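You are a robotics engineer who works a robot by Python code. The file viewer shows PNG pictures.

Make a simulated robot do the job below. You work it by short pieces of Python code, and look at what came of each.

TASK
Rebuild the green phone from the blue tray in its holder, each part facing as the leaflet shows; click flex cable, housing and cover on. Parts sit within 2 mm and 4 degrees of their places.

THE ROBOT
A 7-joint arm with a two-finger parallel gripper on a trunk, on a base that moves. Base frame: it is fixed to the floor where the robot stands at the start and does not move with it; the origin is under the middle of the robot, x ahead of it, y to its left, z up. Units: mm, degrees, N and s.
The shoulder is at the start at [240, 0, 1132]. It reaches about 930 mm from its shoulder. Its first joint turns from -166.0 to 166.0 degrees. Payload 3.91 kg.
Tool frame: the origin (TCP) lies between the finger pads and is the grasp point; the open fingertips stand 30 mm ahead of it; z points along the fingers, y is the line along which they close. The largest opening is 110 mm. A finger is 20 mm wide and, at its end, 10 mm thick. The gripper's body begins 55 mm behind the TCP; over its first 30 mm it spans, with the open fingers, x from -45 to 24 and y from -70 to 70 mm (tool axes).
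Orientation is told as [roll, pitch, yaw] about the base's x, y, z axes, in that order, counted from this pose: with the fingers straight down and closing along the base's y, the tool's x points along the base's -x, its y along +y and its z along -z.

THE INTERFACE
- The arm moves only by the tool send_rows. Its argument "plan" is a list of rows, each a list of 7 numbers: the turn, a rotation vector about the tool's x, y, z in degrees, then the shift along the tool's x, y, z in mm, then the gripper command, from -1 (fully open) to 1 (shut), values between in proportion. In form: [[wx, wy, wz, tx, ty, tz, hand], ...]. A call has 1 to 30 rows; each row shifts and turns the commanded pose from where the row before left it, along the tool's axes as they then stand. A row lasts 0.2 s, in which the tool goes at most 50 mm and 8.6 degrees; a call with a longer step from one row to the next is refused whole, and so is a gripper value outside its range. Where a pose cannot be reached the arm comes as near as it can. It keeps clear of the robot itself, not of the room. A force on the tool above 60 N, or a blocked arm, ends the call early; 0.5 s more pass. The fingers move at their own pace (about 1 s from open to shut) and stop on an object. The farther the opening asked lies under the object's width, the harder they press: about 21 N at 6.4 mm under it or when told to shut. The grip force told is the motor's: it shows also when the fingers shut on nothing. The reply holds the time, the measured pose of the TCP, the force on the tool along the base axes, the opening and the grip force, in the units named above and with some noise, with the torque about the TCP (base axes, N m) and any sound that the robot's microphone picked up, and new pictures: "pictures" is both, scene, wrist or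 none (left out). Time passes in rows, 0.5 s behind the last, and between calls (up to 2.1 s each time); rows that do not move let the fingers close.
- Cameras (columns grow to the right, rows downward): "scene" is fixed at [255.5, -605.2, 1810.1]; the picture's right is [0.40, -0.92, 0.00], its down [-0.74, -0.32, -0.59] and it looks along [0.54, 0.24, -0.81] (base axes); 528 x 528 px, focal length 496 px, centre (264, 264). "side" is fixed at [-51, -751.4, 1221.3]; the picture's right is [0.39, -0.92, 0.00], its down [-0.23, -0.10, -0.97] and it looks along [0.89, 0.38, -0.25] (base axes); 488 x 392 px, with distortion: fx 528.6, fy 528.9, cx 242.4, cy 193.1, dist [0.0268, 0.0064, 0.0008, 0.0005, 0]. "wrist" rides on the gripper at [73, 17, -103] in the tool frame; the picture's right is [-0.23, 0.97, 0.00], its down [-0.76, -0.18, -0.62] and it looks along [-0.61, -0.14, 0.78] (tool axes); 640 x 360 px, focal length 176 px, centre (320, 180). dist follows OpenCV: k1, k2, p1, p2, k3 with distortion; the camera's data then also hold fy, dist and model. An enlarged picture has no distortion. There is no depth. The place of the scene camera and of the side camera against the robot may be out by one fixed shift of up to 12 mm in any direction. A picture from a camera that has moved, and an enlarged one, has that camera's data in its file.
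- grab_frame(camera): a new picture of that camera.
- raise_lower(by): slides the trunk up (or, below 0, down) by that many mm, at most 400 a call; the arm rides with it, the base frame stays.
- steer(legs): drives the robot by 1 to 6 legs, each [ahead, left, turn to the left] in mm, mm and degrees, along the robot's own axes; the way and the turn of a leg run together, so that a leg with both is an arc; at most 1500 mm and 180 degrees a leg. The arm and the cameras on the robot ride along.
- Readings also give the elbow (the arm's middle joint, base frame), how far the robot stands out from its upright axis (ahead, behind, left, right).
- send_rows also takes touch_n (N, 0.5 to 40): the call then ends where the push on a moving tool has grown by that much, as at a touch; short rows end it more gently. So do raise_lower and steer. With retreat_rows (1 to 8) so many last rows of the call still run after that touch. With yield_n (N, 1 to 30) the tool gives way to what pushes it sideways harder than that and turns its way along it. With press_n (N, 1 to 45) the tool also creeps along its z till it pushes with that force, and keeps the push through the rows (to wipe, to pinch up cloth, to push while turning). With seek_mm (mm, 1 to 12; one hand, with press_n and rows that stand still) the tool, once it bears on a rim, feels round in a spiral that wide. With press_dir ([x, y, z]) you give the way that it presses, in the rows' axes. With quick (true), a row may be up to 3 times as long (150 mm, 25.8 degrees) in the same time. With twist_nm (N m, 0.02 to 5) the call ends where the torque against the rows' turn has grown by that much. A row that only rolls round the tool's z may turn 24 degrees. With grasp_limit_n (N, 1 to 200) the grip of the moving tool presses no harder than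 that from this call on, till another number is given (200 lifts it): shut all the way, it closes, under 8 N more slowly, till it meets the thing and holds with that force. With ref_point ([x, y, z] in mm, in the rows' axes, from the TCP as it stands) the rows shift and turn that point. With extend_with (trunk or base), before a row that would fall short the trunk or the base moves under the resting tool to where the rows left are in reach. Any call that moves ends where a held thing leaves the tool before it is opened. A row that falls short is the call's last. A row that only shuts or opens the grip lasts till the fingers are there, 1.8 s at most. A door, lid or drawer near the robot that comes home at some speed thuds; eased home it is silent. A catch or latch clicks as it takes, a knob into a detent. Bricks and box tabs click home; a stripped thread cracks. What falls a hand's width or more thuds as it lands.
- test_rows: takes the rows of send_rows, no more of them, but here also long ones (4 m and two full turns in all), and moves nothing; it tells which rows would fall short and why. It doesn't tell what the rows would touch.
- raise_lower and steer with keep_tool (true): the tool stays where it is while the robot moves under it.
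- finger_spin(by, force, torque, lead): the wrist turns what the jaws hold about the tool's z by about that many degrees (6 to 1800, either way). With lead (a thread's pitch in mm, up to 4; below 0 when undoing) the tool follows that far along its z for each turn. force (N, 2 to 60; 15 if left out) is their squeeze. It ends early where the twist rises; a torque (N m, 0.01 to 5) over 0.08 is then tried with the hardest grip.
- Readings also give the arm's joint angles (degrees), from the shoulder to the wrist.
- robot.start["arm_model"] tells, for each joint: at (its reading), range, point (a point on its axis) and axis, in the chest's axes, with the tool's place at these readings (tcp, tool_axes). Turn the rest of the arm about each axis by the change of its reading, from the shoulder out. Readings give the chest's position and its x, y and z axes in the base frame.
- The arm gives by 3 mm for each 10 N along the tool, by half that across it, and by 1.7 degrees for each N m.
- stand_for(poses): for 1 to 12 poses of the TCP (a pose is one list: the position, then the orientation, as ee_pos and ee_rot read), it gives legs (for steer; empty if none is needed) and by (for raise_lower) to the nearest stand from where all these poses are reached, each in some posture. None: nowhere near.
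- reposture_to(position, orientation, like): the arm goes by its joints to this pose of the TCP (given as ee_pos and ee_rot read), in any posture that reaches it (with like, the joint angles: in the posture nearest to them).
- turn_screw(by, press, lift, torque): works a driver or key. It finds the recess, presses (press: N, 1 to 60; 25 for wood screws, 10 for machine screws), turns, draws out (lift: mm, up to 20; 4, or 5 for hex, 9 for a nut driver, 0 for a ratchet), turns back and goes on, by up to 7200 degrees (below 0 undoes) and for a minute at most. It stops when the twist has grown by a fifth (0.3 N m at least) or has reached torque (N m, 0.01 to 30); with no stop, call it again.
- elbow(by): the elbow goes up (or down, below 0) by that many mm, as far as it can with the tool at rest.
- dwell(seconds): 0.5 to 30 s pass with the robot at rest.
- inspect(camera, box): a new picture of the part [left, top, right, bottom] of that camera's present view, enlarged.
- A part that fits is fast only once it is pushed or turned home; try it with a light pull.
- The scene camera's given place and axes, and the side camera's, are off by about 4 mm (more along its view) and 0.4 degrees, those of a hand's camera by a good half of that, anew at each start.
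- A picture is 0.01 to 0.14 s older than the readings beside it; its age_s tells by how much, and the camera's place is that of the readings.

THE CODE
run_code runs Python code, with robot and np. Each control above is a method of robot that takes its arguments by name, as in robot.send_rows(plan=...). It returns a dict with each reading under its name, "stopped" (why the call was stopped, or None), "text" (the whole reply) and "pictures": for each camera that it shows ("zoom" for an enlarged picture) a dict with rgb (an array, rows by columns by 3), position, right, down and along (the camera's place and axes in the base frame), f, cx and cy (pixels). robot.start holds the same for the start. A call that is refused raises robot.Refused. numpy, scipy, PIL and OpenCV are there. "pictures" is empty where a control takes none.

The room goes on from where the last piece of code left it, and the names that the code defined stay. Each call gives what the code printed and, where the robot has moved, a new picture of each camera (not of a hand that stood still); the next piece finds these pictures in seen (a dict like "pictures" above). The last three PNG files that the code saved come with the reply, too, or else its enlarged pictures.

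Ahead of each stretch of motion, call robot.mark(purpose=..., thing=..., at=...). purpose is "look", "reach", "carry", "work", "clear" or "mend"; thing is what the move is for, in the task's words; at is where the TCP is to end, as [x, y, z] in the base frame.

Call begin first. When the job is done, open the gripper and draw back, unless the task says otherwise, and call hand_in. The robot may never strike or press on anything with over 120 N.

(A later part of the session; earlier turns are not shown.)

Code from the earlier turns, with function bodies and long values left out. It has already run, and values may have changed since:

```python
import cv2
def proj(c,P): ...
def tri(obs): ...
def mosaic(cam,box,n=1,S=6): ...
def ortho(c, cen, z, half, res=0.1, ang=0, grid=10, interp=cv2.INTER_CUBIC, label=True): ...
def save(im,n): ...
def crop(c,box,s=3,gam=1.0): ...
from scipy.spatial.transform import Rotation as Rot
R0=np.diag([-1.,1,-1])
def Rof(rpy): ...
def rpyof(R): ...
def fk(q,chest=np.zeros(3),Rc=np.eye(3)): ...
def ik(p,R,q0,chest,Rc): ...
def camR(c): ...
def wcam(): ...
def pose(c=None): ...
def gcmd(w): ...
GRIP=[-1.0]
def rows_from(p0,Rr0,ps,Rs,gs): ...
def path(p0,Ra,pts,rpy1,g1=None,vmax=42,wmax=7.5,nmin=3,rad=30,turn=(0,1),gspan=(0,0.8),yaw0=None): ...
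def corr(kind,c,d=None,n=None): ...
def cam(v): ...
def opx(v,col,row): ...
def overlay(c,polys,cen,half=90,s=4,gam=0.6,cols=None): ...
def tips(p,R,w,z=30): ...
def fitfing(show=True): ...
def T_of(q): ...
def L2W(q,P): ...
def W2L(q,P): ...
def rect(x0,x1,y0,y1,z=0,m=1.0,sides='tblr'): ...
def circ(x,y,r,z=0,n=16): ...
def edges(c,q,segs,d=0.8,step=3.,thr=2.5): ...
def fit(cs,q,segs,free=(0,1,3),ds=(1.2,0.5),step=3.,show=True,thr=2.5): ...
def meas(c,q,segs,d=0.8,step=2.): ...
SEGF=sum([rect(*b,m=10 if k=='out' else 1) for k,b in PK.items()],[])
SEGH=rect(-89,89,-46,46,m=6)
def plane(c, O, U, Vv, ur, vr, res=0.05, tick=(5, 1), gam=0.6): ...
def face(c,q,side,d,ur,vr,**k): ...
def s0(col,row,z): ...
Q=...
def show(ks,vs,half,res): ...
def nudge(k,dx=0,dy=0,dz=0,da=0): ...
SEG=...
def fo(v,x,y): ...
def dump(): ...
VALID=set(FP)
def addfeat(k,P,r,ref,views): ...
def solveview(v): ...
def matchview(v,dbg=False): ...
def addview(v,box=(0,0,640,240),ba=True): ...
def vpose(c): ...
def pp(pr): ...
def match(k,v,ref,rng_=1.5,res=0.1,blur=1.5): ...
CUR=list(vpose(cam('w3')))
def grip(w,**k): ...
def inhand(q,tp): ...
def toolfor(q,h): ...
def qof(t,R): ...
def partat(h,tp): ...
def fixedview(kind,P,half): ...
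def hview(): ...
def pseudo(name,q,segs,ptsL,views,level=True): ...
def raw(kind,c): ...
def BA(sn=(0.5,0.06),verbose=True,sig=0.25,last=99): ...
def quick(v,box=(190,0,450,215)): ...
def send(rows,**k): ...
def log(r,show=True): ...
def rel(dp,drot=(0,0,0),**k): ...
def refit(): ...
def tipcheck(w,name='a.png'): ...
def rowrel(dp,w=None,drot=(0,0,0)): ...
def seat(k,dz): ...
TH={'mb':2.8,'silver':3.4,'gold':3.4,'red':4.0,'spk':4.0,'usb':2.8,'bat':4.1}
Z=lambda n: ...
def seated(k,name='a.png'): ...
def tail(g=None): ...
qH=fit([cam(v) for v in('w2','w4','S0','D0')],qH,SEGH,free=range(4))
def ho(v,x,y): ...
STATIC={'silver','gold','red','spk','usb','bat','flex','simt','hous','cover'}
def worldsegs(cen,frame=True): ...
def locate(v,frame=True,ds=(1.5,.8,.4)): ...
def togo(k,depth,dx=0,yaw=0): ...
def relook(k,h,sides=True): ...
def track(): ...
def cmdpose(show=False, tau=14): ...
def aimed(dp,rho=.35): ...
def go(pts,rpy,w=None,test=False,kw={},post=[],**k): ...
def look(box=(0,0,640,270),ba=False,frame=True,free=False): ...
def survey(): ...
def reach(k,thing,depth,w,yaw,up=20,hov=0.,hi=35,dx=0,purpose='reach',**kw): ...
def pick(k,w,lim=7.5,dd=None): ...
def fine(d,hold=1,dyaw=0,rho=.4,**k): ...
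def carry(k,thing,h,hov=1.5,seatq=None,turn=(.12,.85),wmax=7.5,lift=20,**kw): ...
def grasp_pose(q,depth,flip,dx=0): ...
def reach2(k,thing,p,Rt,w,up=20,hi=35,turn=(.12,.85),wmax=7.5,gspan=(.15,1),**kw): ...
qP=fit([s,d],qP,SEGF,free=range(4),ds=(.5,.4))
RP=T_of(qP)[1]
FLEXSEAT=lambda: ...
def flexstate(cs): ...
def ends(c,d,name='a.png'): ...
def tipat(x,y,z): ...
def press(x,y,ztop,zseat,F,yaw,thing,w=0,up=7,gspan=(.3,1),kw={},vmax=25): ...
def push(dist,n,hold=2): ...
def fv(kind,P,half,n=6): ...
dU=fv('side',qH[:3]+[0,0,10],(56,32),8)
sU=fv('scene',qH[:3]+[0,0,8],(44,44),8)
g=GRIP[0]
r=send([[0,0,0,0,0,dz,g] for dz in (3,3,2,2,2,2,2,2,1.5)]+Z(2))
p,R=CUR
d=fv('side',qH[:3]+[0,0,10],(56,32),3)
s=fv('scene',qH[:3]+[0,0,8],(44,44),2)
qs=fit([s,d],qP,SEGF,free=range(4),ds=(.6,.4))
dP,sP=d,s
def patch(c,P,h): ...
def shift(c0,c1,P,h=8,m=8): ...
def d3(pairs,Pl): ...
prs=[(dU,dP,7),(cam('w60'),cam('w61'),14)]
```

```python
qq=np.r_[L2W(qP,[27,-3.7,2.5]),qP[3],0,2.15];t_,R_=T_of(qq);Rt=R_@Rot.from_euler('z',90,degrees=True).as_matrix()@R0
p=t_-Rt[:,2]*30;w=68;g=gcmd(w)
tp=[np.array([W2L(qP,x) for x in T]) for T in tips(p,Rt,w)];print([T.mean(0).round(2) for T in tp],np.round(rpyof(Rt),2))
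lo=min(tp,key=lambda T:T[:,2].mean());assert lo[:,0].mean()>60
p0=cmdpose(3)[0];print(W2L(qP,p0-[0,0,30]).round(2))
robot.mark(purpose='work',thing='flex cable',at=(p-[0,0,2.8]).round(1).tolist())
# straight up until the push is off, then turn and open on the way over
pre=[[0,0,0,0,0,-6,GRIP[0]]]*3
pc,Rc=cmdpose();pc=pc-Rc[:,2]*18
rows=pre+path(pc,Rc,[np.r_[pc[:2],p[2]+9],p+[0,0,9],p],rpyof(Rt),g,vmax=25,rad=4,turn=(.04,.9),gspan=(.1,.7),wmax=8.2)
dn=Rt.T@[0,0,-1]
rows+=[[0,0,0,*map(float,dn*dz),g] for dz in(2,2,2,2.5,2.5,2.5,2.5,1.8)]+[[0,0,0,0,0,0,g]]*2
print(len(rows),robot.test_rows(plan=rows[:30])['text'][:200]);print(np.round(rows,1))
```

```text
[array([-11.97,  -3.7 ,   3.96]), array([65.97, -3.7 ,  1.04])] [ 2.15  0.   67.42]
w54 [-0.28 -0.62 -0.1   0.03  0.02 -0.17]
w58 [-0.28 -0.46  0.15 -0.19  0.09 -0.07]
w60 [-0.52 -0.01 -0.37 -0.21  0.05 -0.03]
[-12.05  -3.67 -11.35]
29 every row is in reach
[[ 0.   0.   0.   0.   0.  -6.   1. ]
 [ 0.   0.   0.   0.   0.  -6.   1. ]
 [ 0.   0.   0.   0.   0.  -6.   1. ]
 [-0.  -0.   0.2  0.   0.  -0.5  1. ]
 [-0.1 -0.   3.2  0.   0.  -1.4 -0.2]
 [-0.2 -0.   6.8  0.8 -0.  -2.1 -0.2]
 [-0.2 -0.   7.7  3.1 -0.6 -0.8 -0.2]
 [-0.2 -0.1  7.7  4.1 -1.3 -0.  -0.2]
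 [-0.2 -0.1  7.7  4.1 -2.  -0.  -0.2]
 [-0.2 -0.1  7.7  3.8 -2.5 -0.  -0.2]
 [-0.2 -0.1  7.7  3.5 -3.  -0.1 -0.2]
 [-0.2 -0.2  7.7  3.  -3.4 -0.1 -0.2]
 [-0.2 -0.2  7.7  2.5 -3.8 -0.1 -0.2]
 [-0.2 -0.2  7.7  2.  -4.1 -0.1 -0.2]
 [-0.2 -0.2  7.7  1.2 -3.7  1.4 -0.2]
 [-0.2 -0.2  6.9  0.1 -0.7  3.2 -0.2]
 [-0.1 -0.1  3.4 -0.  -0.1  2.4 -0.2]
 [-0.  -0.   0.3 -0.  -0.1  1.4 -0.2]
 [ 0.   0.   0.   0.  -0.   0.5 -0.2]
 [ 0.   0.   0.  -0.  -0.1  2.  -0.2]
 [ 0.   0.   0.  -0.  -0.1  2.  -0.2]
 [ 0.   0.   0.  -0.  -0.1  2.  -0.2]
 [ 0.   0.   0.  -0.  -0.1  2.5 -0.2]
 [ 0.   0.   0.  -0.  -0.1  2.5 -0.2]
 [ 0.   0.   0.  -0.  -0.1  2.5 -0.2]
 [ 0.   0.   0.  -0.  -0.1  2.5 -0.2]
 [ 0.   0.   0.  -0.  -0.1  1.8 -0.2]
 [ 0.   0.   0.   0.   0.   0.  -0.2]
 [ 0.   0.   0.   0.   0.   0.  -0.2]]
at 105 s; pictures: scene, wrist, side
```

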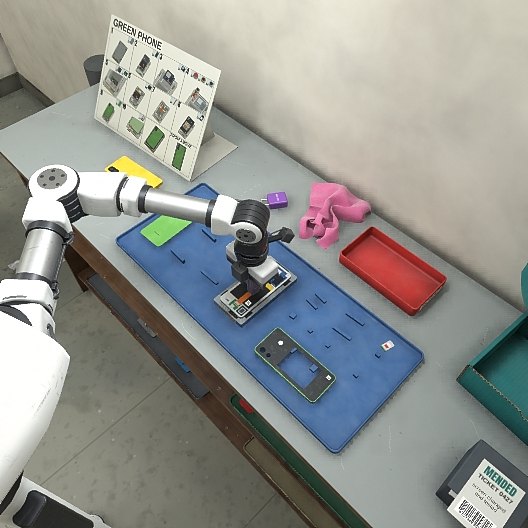

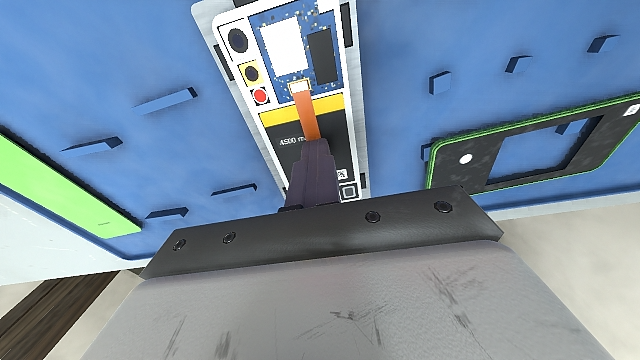

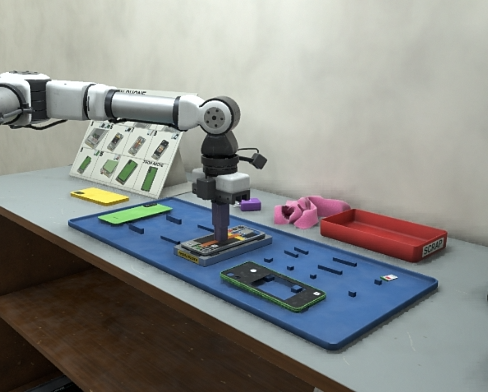

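```python
r=send(rows);print(r['text'])
c=look();print([np.array([W2L(qP,x) for x in T]).mean(0).round(2) for T in tips(*CUR,68)])
d=fv('side',qH[:3]+[0,0,10],(56,32),3);s=fv('scene',qH[:3]+[0,0,8],(44,44),2)
qs=fit([s,d],qP,SEGF,free=range(4),ds=(.6,.4));print((qs-qP).round(2))
save(np.vstack([face(d,qs,'r',-9.4,ur,(-5,7),res=.03,tick=(5,1)) for ur in((15,55),(-32,8),(-75,-35))]),'a.png')
save(overlay(d,[],L2W(qP,[0,0,0]),230,3,.7)[400:1000],'b.png')
```

```text
t 111.3 stop None | cam [ 843.37 -362.95  904.82] [ 0.92 -0.06 67.54] | F [-1.5, 3.8, 32.2] T [-0.08, -0.39, -0.03] open 67.3 0.1 [-26.8, 91.6, 92.9, 101.3, 88.2, 87.5, 38.1] {'mean force': [-0.46, 3.48, 31.43], 'heard': 'snap'}
time: 111.3
ee_pos: [842.5, -365.0, 904.8]
ee_rot: [0.8, 0.0, 67.5]
ft_force: [-1.5, 3.8, 32.2]
mean force: [-0.46, 3.48, 31.43]
wrist_torque: [-0.08, -0.39, -0.03]
opening: 67.3
gripper_force: 0.1
joint angles: [-26.8, 91.6, 92.9, 101.3, 88.2, 87.5, 38.1]
elbow: [718.6, -28.2, 1131.7]
joints allow a turn about the tool's z of: [130.0, -210.0]
trunk travel left (down, up): [-637.0, 46.0]
robot x, y, heading: [144.4, -163.1, -0.0]
stands out: [765.0, 340.0, 340.0, 340.0]
chest position: [278.3, -160.2, 1119.7]
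chest axes: [[1.0, 0.0001, 0.0025], [-0.0001, 1.0, -0.0009], [-0.0025, 0.0009, 1.0]]
heard: snap
  w62 edges 466 inl 312 med 0.043 noise [-0.66 -0.23 -0.46 -0.09 -0.02  0.05]
  true [ 842.68 -363.29  904.29    0.88    0.01   67.59]
[array([-11.94,  -2.88,   0.33]), array([66.05, -2.64, -0.86])]
 fit [ 818.61 -350.6   874.39  -22.65    0.      0.  ] n 585 inl 555 med 0.044
[ 0.27 -0.42 -0.16 -0.07  0.    0.  ]
at 111 s; pictures: scene, wrist, side, w.png, a.png, b.png
```

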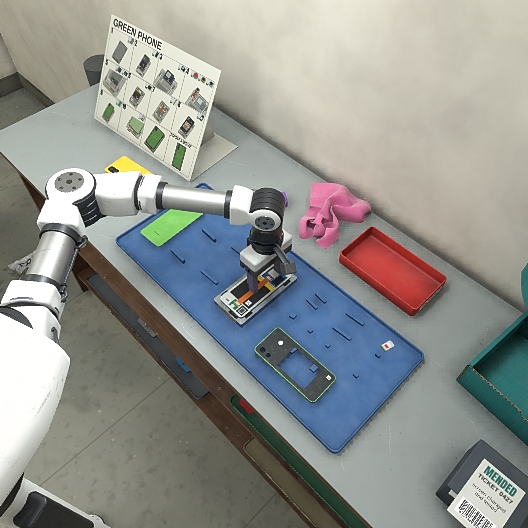

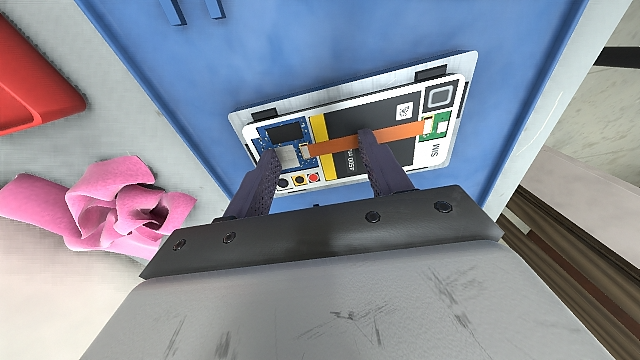

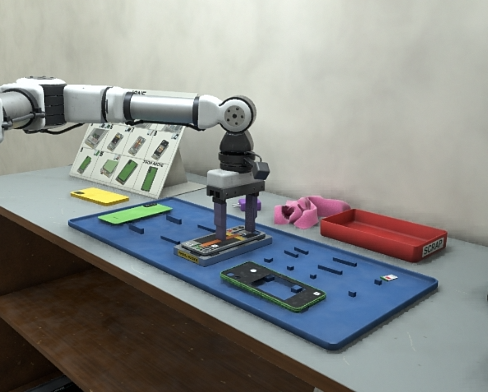

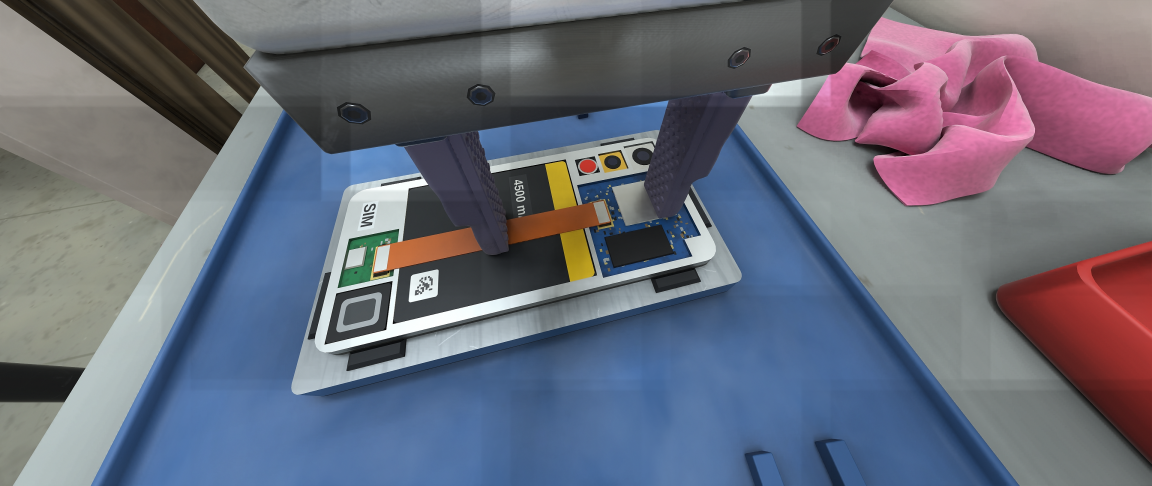

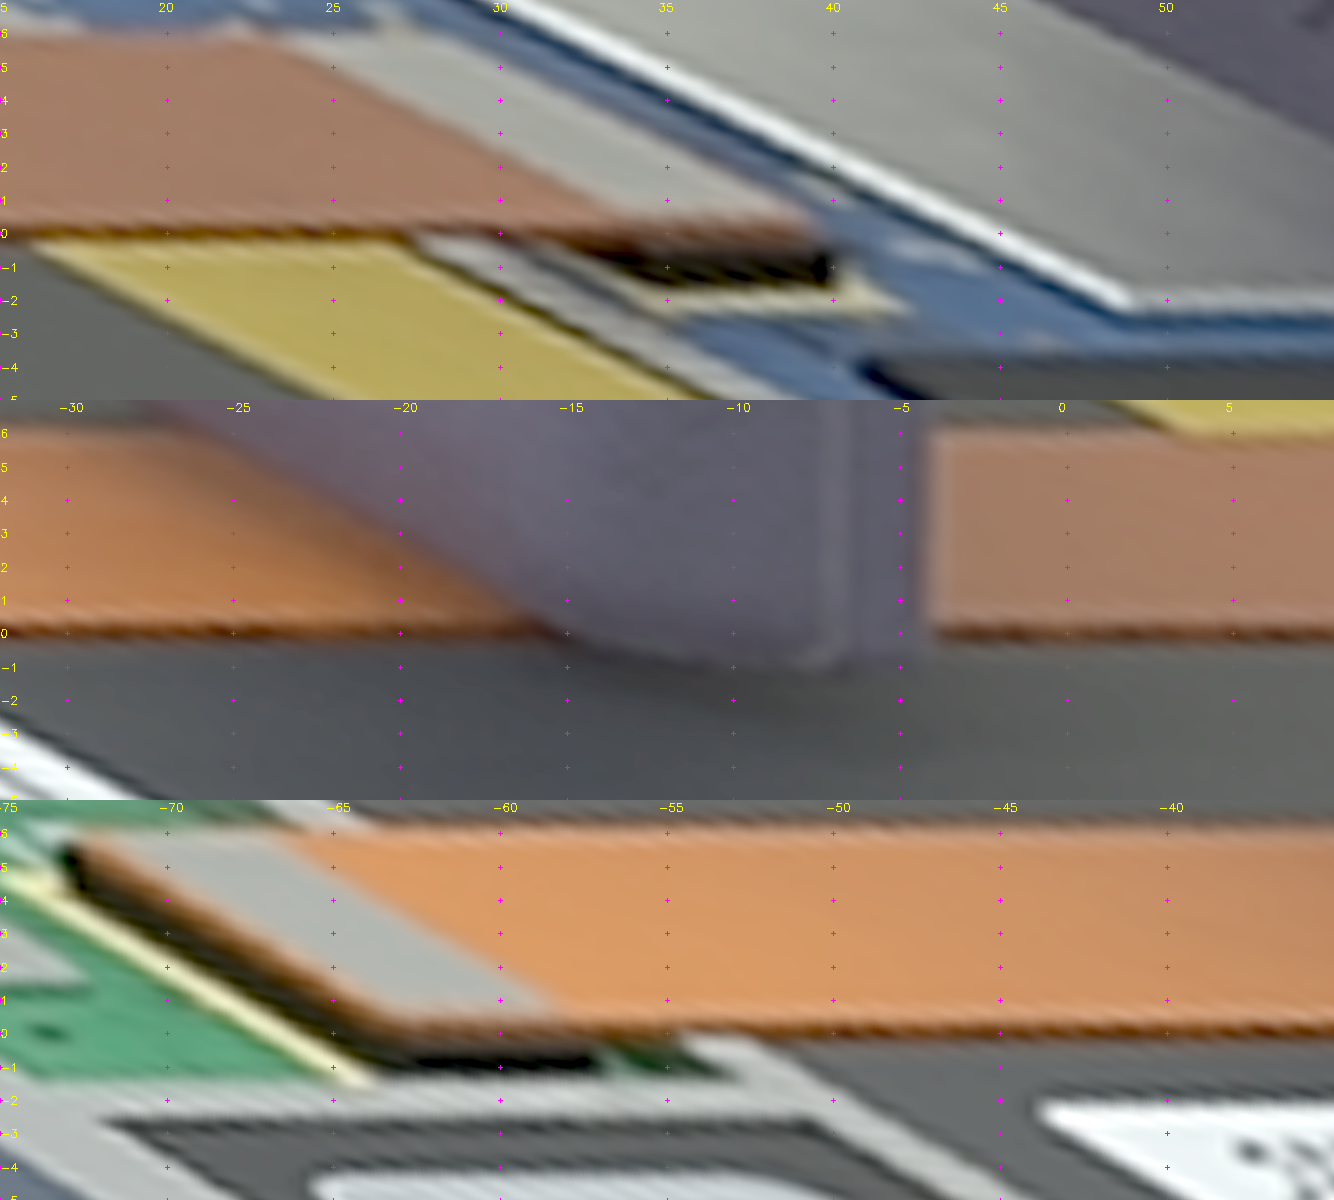

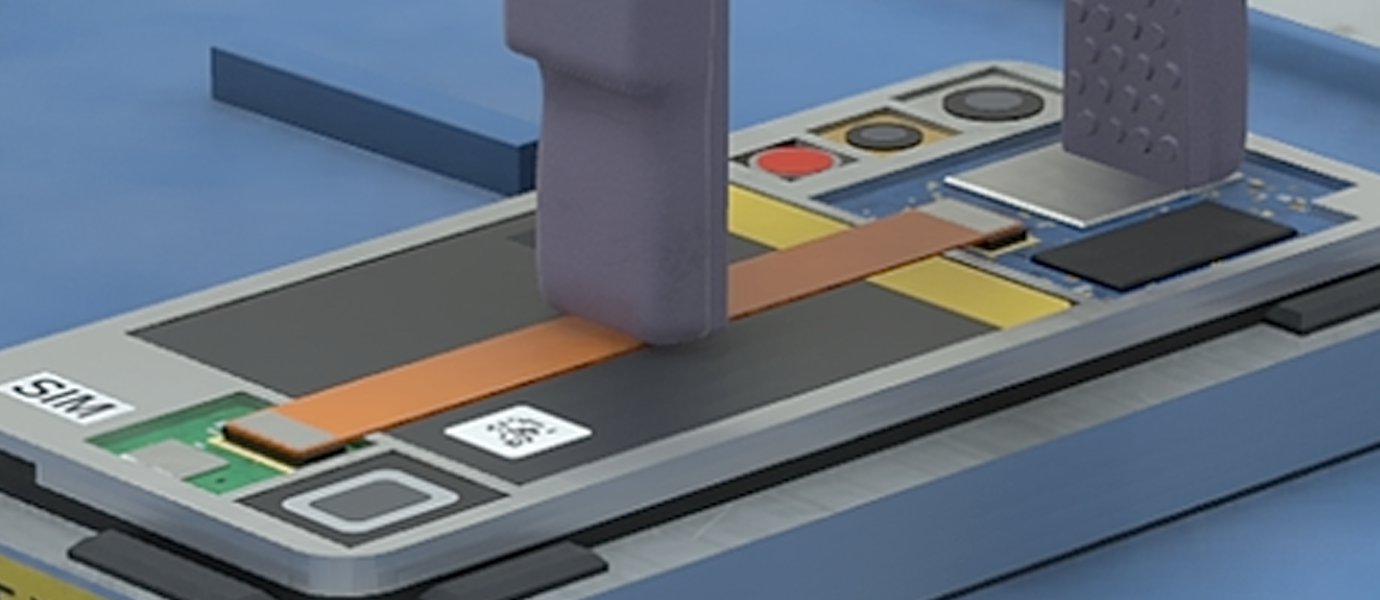

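```python
s,d=survey()
for k in('hous','cover','simt'):
    q=fit([s,d],Q[k],SEG[k],free=(0,1,3),ds=(.7,.4),step=2);print(k,(q-Q[k]).round(2))
print('holder',(fit([s,d],qH,SEGH,free=(0,1,3),ds=(.7,.4))-qH).round(2))
print([(a.round(1).tolist(),b.round(1).tolist()) for a,b,_ in SEG['hous'] if np.linalg.norm(a-b)>4])
q=Q['hous']
save(np.hstack([ortho(s,q[:2],q[2],(100,62),res=.2,ang=q[3]),ortho(cam('w2'),q[:2],q[2],(100,62),res=.2,ang=q[3])]),'a.png')
save(overlay(d,[],q[:3],400,2,.7)[450:1150],'b.png')
```

```text
cover 142 / 173 0.07 | hous 182 / 182 0.03 | simt 20 / 20 0.03 | 
 fit [ 681.61 -496.27  863.37   69.02    0.02   -2.42] n 363 inl 348 med 0.022
hous [-0.02 -0.05  0.    0.01  0.    0.  ]
 fit [927.26 -74.74 861.81 -19.63   0.     0.  ] n 324 inl 308 med 0.027
cover [-0.53  0.13  0.   -0.02  0.    0.  ]
 fit [ 802.3  -663.61  855.17  -36.59    0.      0.  ] n 40 inl 40 med 0.051
simt [-0.06 -0.08  0.   -0.06  0.    0.  ]
 fit [ 818.32 -350.15  867.64  -22.63    0.      0.  ] n 256 inl 230 med 0.037
holder [-0.05 -0.16  0.   -0.01  0.    0.  ]
[([24.0, -26.0, 0.0], [24.0, 26.0, 0.0]), ([-50.0, -26.0, 0.0], [-50.0, 26.0, 0.0]), ([-48.0, 28.0, 0.0], [22.0, 28.0, 0.0]), ([-48.0, -28.0, 0.0], [22.0, -28.0, 0.0]), ([-66.0, -28.6, 0.0], [-66.0, -23.5, 0.0]), ([-74.0, -28.6, 0.0], [-74.0, -23.5, 0.0]), ([-72.6, -22.0, 0.0], [-67.4, -22.0, 0.0]), ([-72.6, -30.1, 0.0], [-67.4, -30.1, 0.0])]
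at 111 s; pictures: a.png, b.png
```

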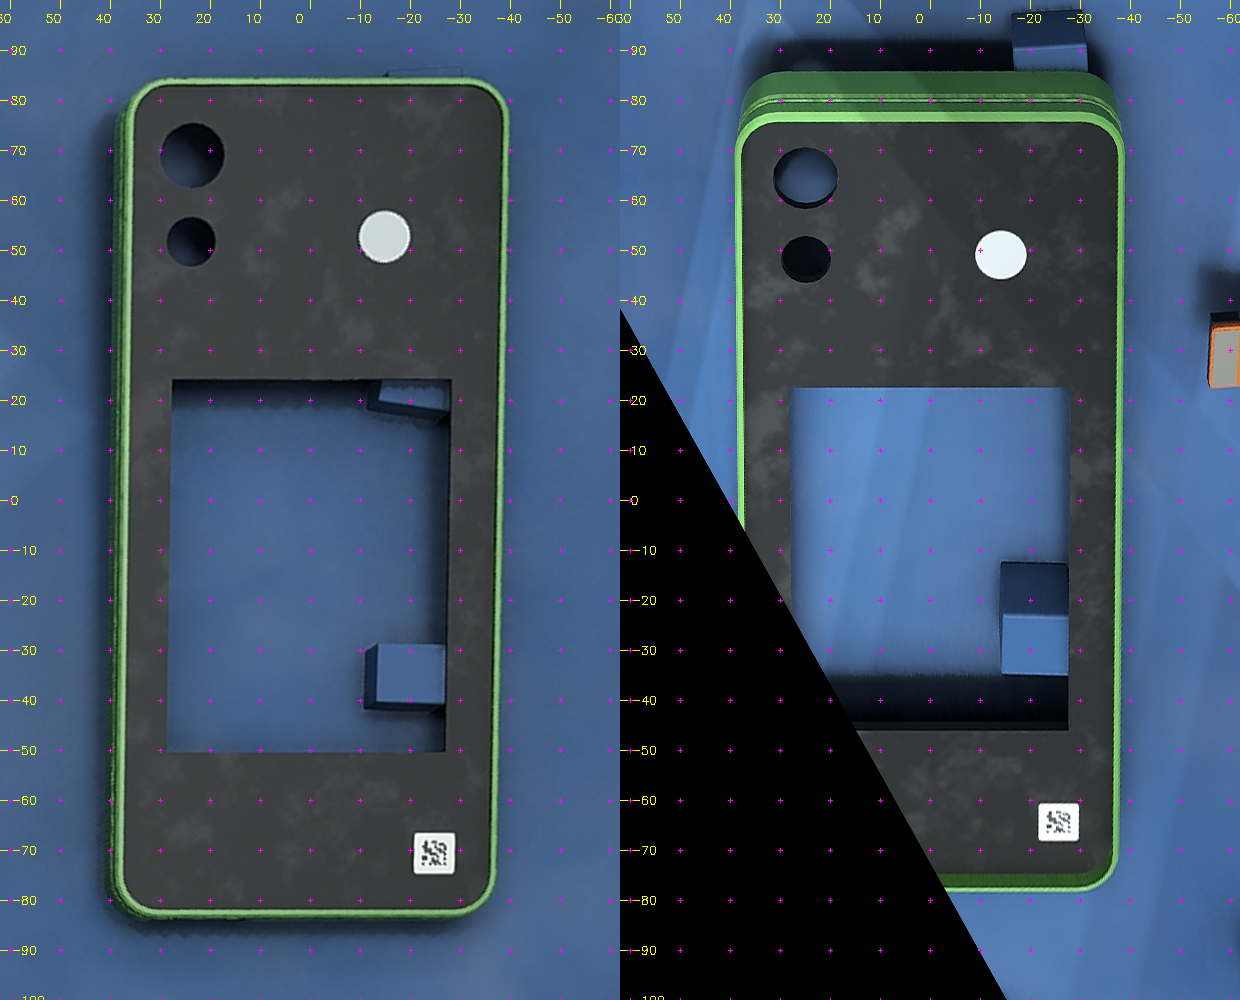

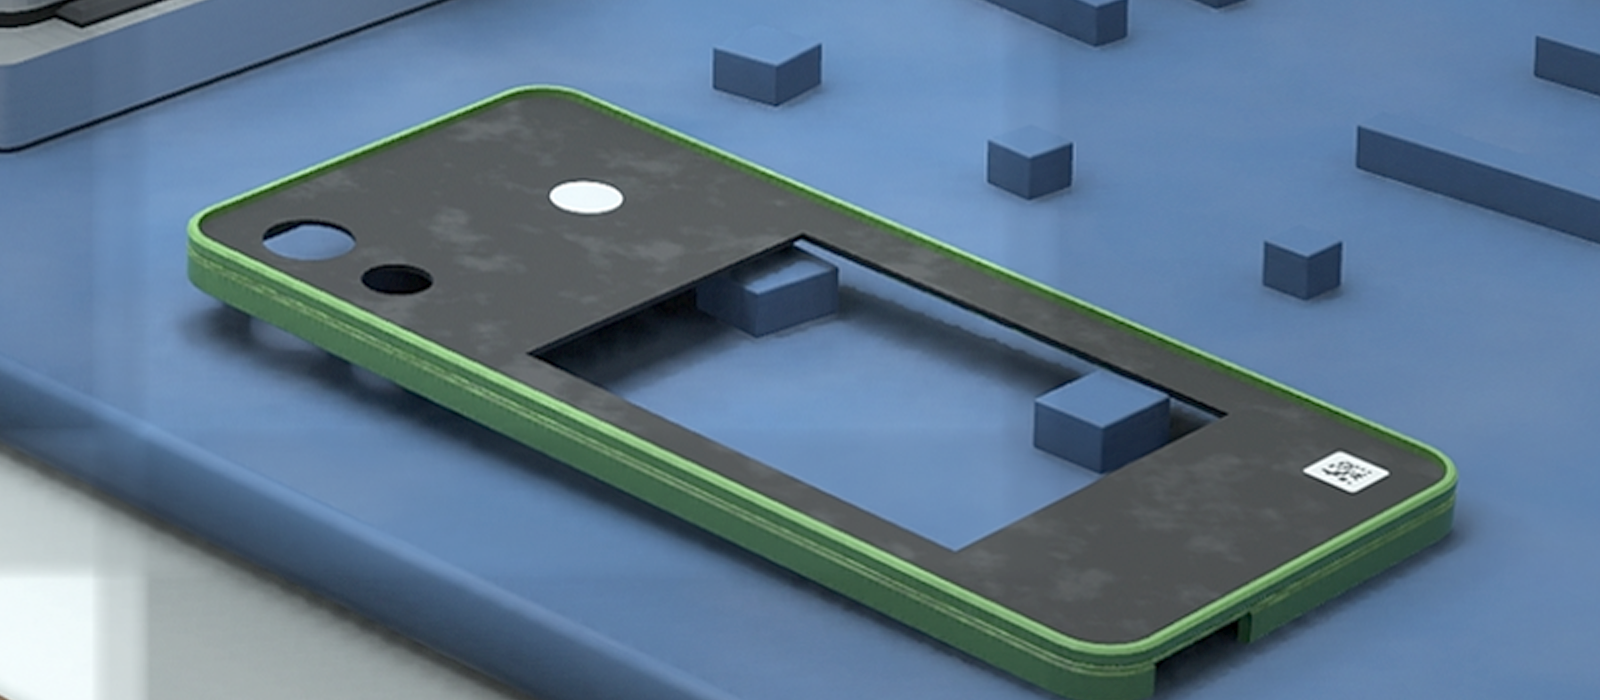

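```python
STATIC.discard('cover');[VALID.discard(x) for x in('cl1','cl2','ald')]
Q['cover']=fit([s,d],Q['cover'],SEG['cover'],free=(0,1,3),ds=(.7,.4),step=2)
p,Rt=grasp_pose(Q['hous'],4.5,False,0);print(p.round(2),np.round(rpyof(Rt),2))
robot.mark(purpose='reach',thing='housing',at=p.round(1).tolist())
top=p-Rt[:,2]*(CUR[0][2]+28-p[2]);w=86
r=go([np.r_[cmdpose()[0][:2],CUR[0][2]+28],top,p-Rt[:,2]*3],rpyof(Rt),w,vmax=36,rad=20,turn=(.12,.85),gspan=(.15,1),post=tail(w))
s,d=fv('scene',qH[:3]+[0,0,8],(44,44),3),fv('side',qH[:3]+[0,0,10],(56,32),3)
qs=fit([s,d],qP,SEGF,free=range(4),ds=(.8,.4));print('frame',(qs-qP).round(2))
qh=fit([s,d],qH,SEGH,free=range(4),ds=(.7,.4));print('holder',(qh-qH).round(2))
c=look(free=True,frame=False)
h=inhand(Q['hous'],CUR);print(' part in tool',qof(h[0],R0.T@h[1]).round(2))
save(np.vstack([face(d,qs,'r',-9.4,ur,(-5,7),res=.03,tick=(5,1)) for ur in((15,55),(-75,-35))]),'a.png')
save(np.hstack([overlay(x,[],L2W(qP,[0,0,0]),260,1.5,.7) for x in(s,d)]),'b.png')
```

```text
fit [927.26 -74.74 861.81 -19.63   0.     0.  ] n 324 inl 308 med 0.027
[ 681.24 -497.23  888.85] [ 0.02 -2.42 69.01]
t 114.4 stop None | cam [ 682.7  -497.14  889.54] [ 0.06 -2.18 68.99] | F [0.4, -0.5, 0.0] T [0.03, 0.01, 0.01] open 86.4 0.0 [-7.2, 91.8, 95.4, 112.8, 90.7, 86.6, 5.4] {}
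  aim [ 681.2  -497.35  891.84    0.02   -2.42   69.01]
 fit [ 818.68 -350.52  874.55  -22.6     0.      0.  ] n 477 inl 440 med 0.041
frame [ 0.35 -0.35 -0.01 -0.02  0.    0.  ]
 fit [ 818.47 -349.96  867.47  -22.6     0.      0.  ] n 192 inl 132 med 0.037
holder [ 0.1   0.02 -0.16  0.03  0.    0.  ]
  w63 edges 129 inl 111 med 0.018 noise [-0.86  0.1  -0.15  0.01  0.01  0.01]
  true [ 681.81 -497.02  889.39    0.08   -2.18   69.  ]
 part in tool [ 0.31  0.42 26.03  0.01 -0.06 -0.24]
at 114 s; pictures: scene, wrist, side, w.png, a.png, b.png
```

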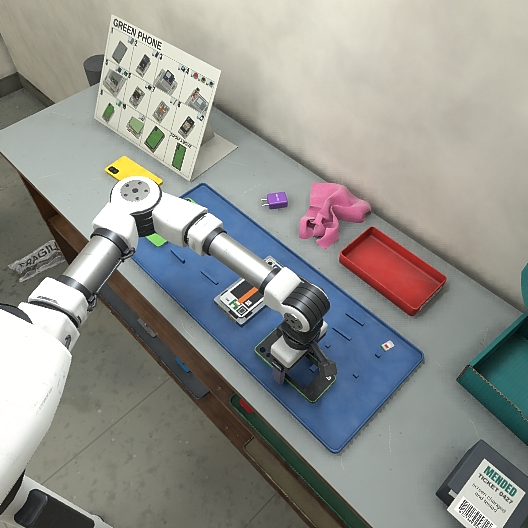

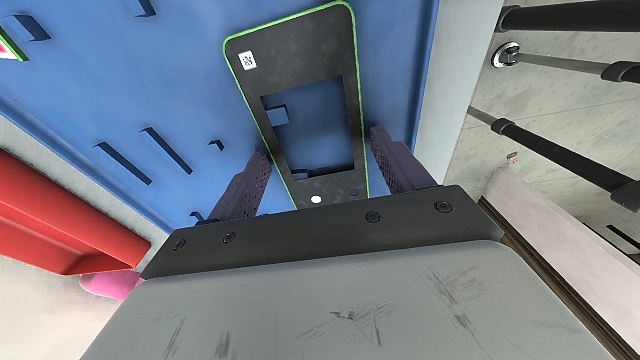

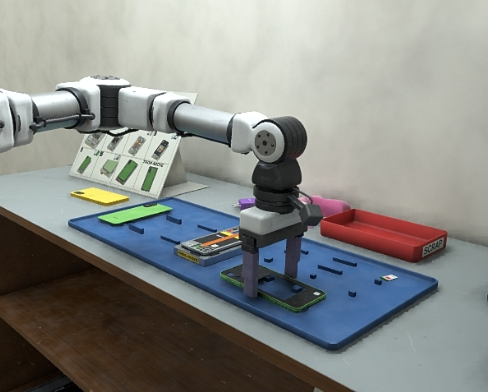

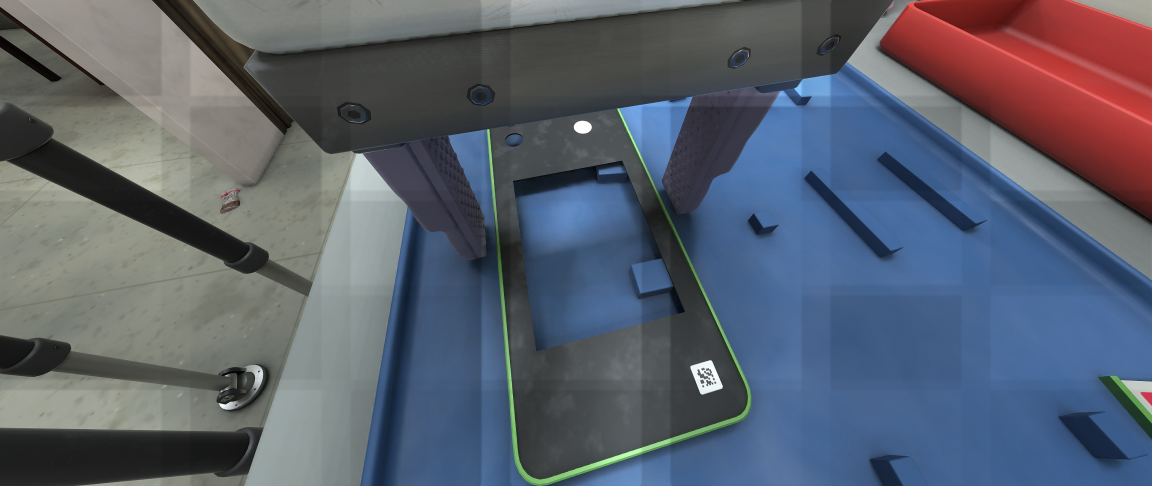

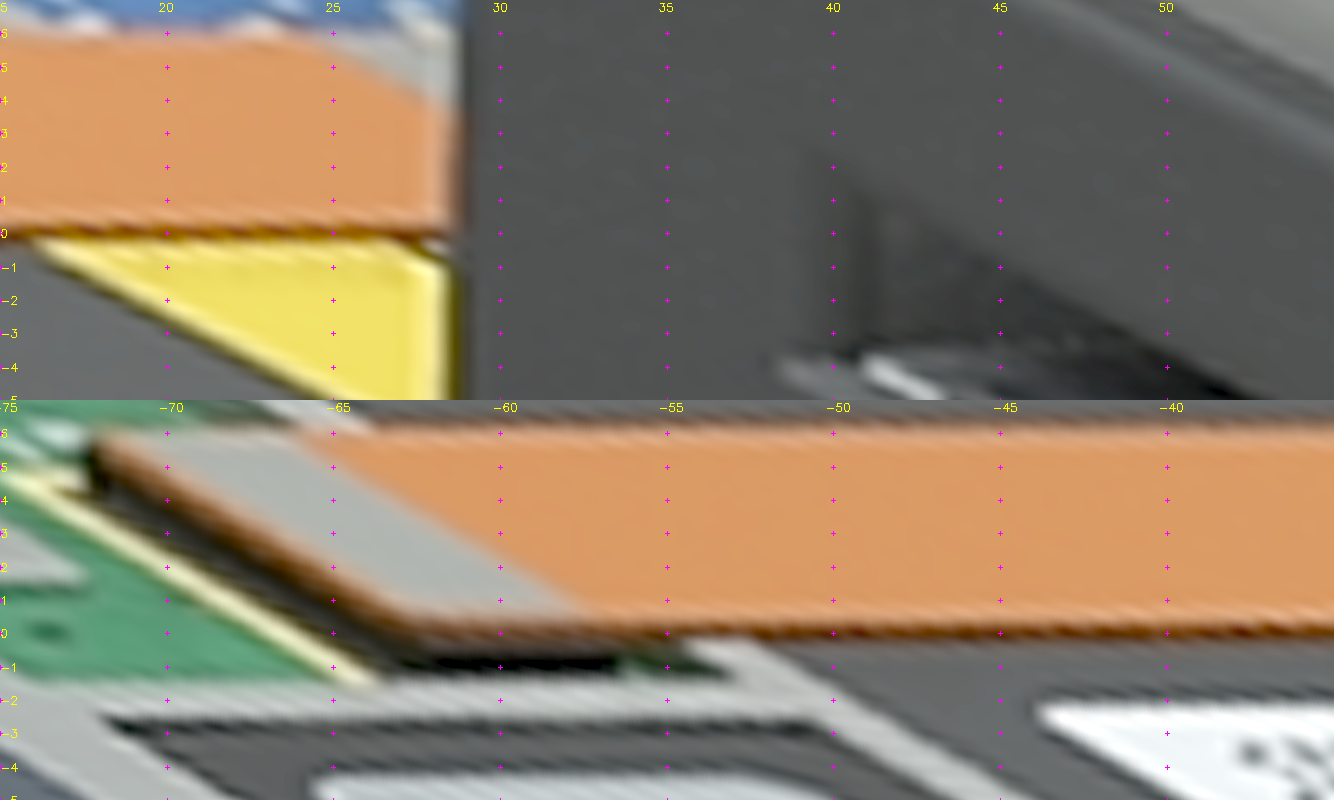

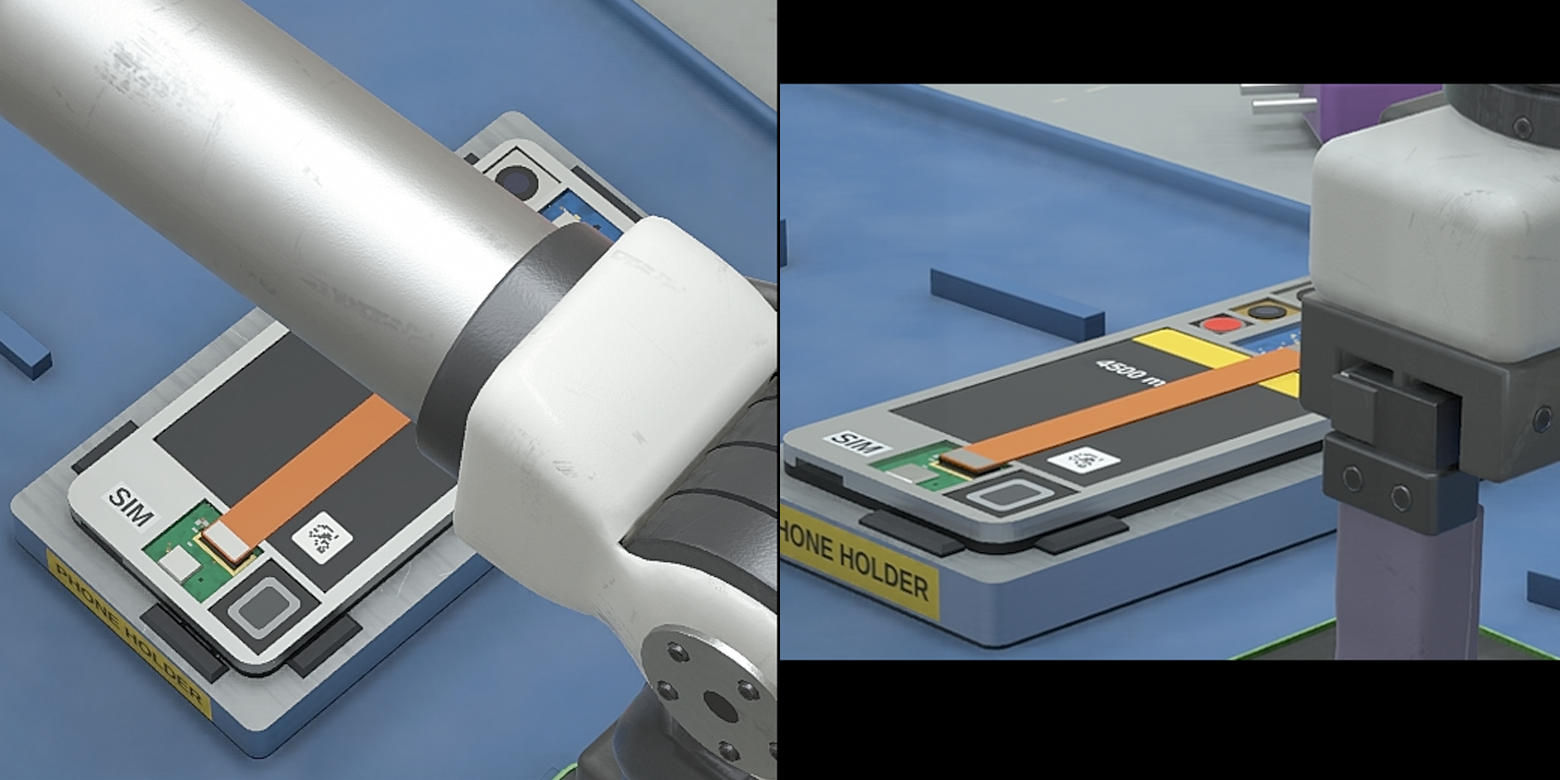

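```python
qP0=qP.copy();qP[:2]+=[.33,-.37];qP[3]-=.02
q=Q['hous']
save(ortho(c,q[:2],q[2],(95,45),res=.15,ang=q[3]),'c.png')
for nm,sg in(('outer',rect(-82.5,82.5,-38,38,1.3,12)),('inner',rect(-81.3,81.3,-36.8,36.8,1.3,12)),('innerfoot',rect(-81.3,81.3,-36.8,36.8,0,12))):
    print(nm,[meas(x,q,sg,.6).round(2) for x in(c,cam('S0'),cam('w2'))])
[VALID.discard(x) for x in('hdot','hqr')]
r=send([rowrel(CUR[1]@[.2,.3,.6]),rowrel([0,0,0],68)])
c=look(frame=False)
h=inhand(Q['hous'],CUR);print(' part in tool',qof(h[0],R0.T@h[1]).round(2))
```

```text
outer [array([   nan, -82.53,  38.23, -37.87]), array([ 82.78, -82.44,  38.35, -37.89]), array([ 83.04,    nan,  38.18, -38.2 ])]
inner [array([   nan, -81.62,  36.92, -36.92]), array([ 81.62, -81.5 ,  36.82, -36.87]), array([ 81.43, -81.79,  36.9 , -36.89])]
innerfoot [array([   nan, -81.75,  37.11, -36.88]), array([   nan, -81.31,  36.38, -37.4 ]), array([ 81.77, -81.57,  37.17, -37.13])]
t 115.3 stop None | cam [ 680.02 -496.76  887.84] [ 0.25 -2.22 68.98] | F [0.3, 0.5, 0.1] T [-0.04, 0.02, 0.0] open 76.1 16.8 [-7.1, 91.7, 95.5, 112.9, 90.8, 86.5, 5.3] {}
  w64 edges 128 inl 110 med 0.02 noise [ 1.08 -0.85  0.55 -0.01 -0.03  0.01]
  true [ 681.15 -497.63  888.4     0.21   -2.22   68.99]
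 part in tool [-0.52 -0.03 25.07  0.03 -0.19 -0.2 ]
at 115 s; pictures: scene, wrist, side, c.png, w.png
```

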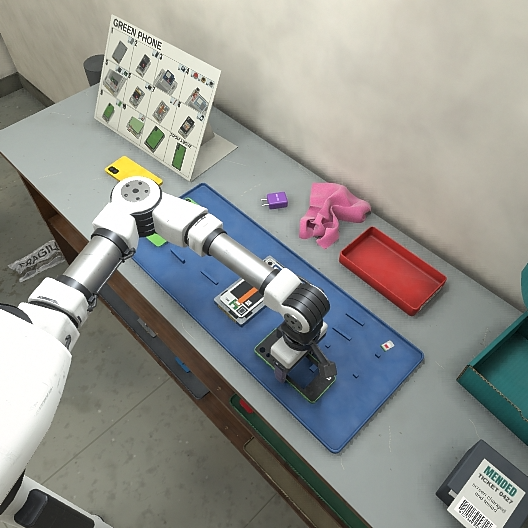

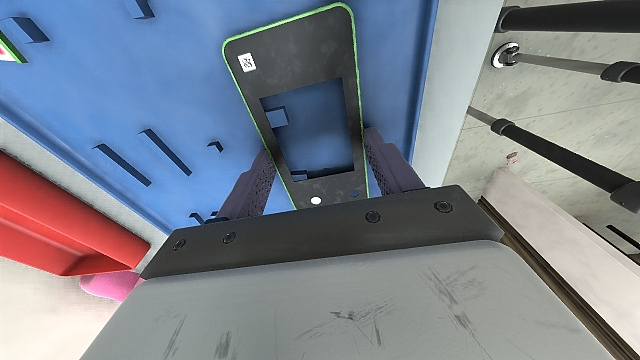

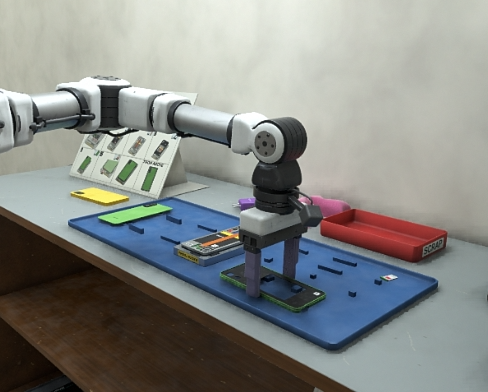

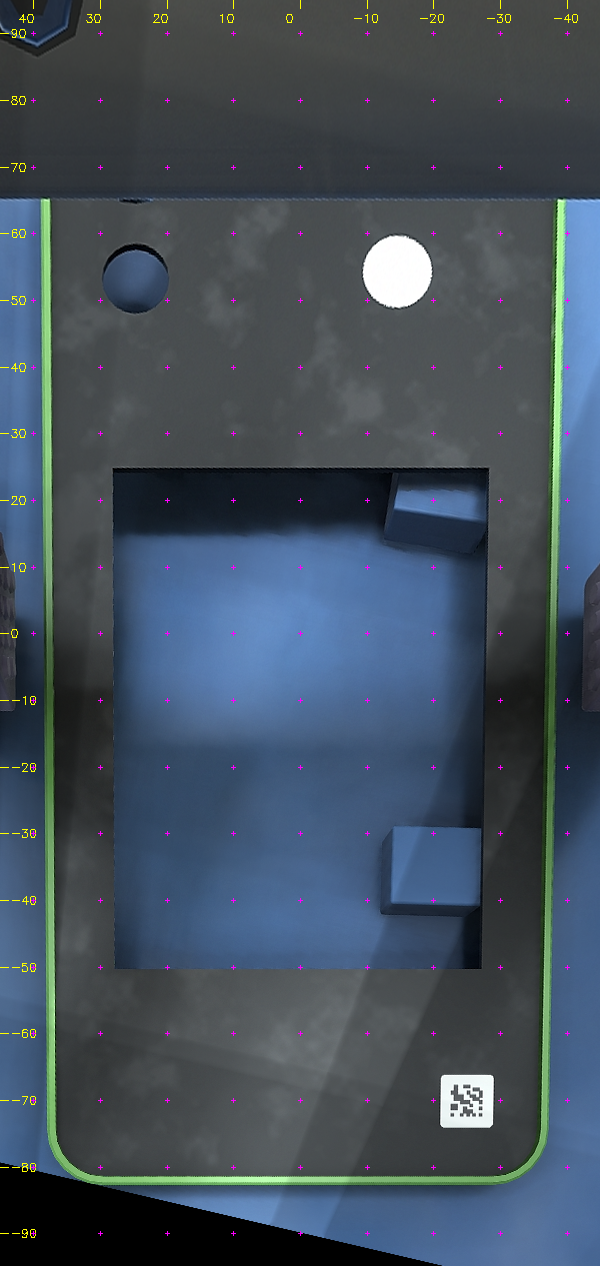

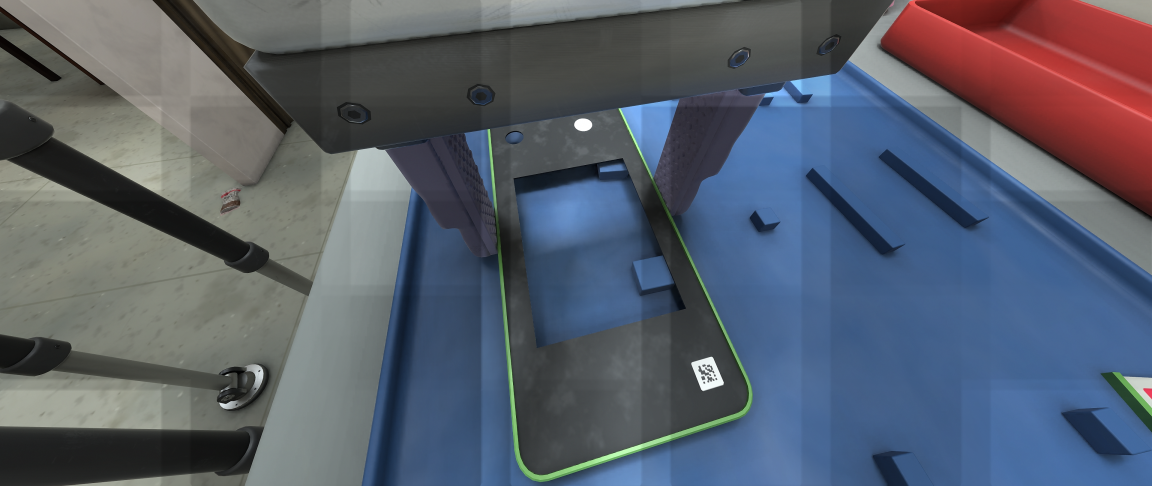

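```python
Hh=h;STATIC.discard('hous')
HS=lambda z:np.r_[L2W(qP,[0,0,z]),qP[3],0,0]
r=carry('hous','housing',Hh,6.5,seatq=HS(2.0),lift=20,turn=(.15,.88))
c=look(free=True,frame=False)
def relook2(k,h,c,tz=2.0):
    q0=partat(h,CUR);q=fit([c],q0,SEG[k],free=range(6),ds=(.8,.5,.35),step=2);print(' slip',(q-q0).round(2))
    print(' WRIST vs map',W2L(qP,q[:3]).round(2),(q[3:]-qP[3:]).round(2))
    s,d=fv('scene',qH[:3]+[0,0,8],(44,44),3),fv('side',qH[:3]+[0,0,10],(56,32),3)
    q2=fit([s,d],q,SEG[k],free=range(6),ds=(.7,.4),step=2);print(' FIXED vs map',W2L(qP,q2[:3]).round(2),(q2[3:]-qP[3:]).round(2))
    save(np.vstack([overlay(s,[],L2W(qP,[0,0,0]),260,2.4,.7)[150:1100],overlay(d,[],L2W(qP,[0,0,0]),300,2.08,.7)[380:860]]),'a.png')
    return q,q2,s,d
q,q2,s,d=relook2('hous',Hh,c)
```

```text
t 120.2 stop None | cam [ 819.17 -348.55  907.35] [  0.3    0.12 -22.52] | F [0.9, 0.4, -0.7] T [0.0, -0.02, -0.02] open 76.0 20.2 [-30.7, 91.0, 92.1, 108.4, 89.8, 87.9, 124.9] {}
  aim [ 818.25 -350.44  911.13    0.19    0.2   -22.63]
  w65 edges 114 inl 110 med 0.008 noise [-0.38 -1.32  0.1  -0.05 -0.   -0.04]
  true [ 818.75 -350.02  907.5     0.25    0.1   -22.57]
 fit [ 819.24 -350.17  882.38  -22.53    0.24   -0.15] n 155 inl 139 med 0.02
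 slip [ 0.01 -0.05 -0.05  0.02  0.19 -0.04]
 WRIST vs map [0.38 0.57 7.82] [ 0.08  0.24 -0.15]
 fit [ 819.3  -350.17  882.56  -22.54    0.14   -0.11] n 235 inl 215 med 0.029
 FIXED vs map [0.44 0.59 8.  ] [ 0.07  0.14 -0.11]
at 120 s; pictures: scene, wrist, side, w.png, a.png
```

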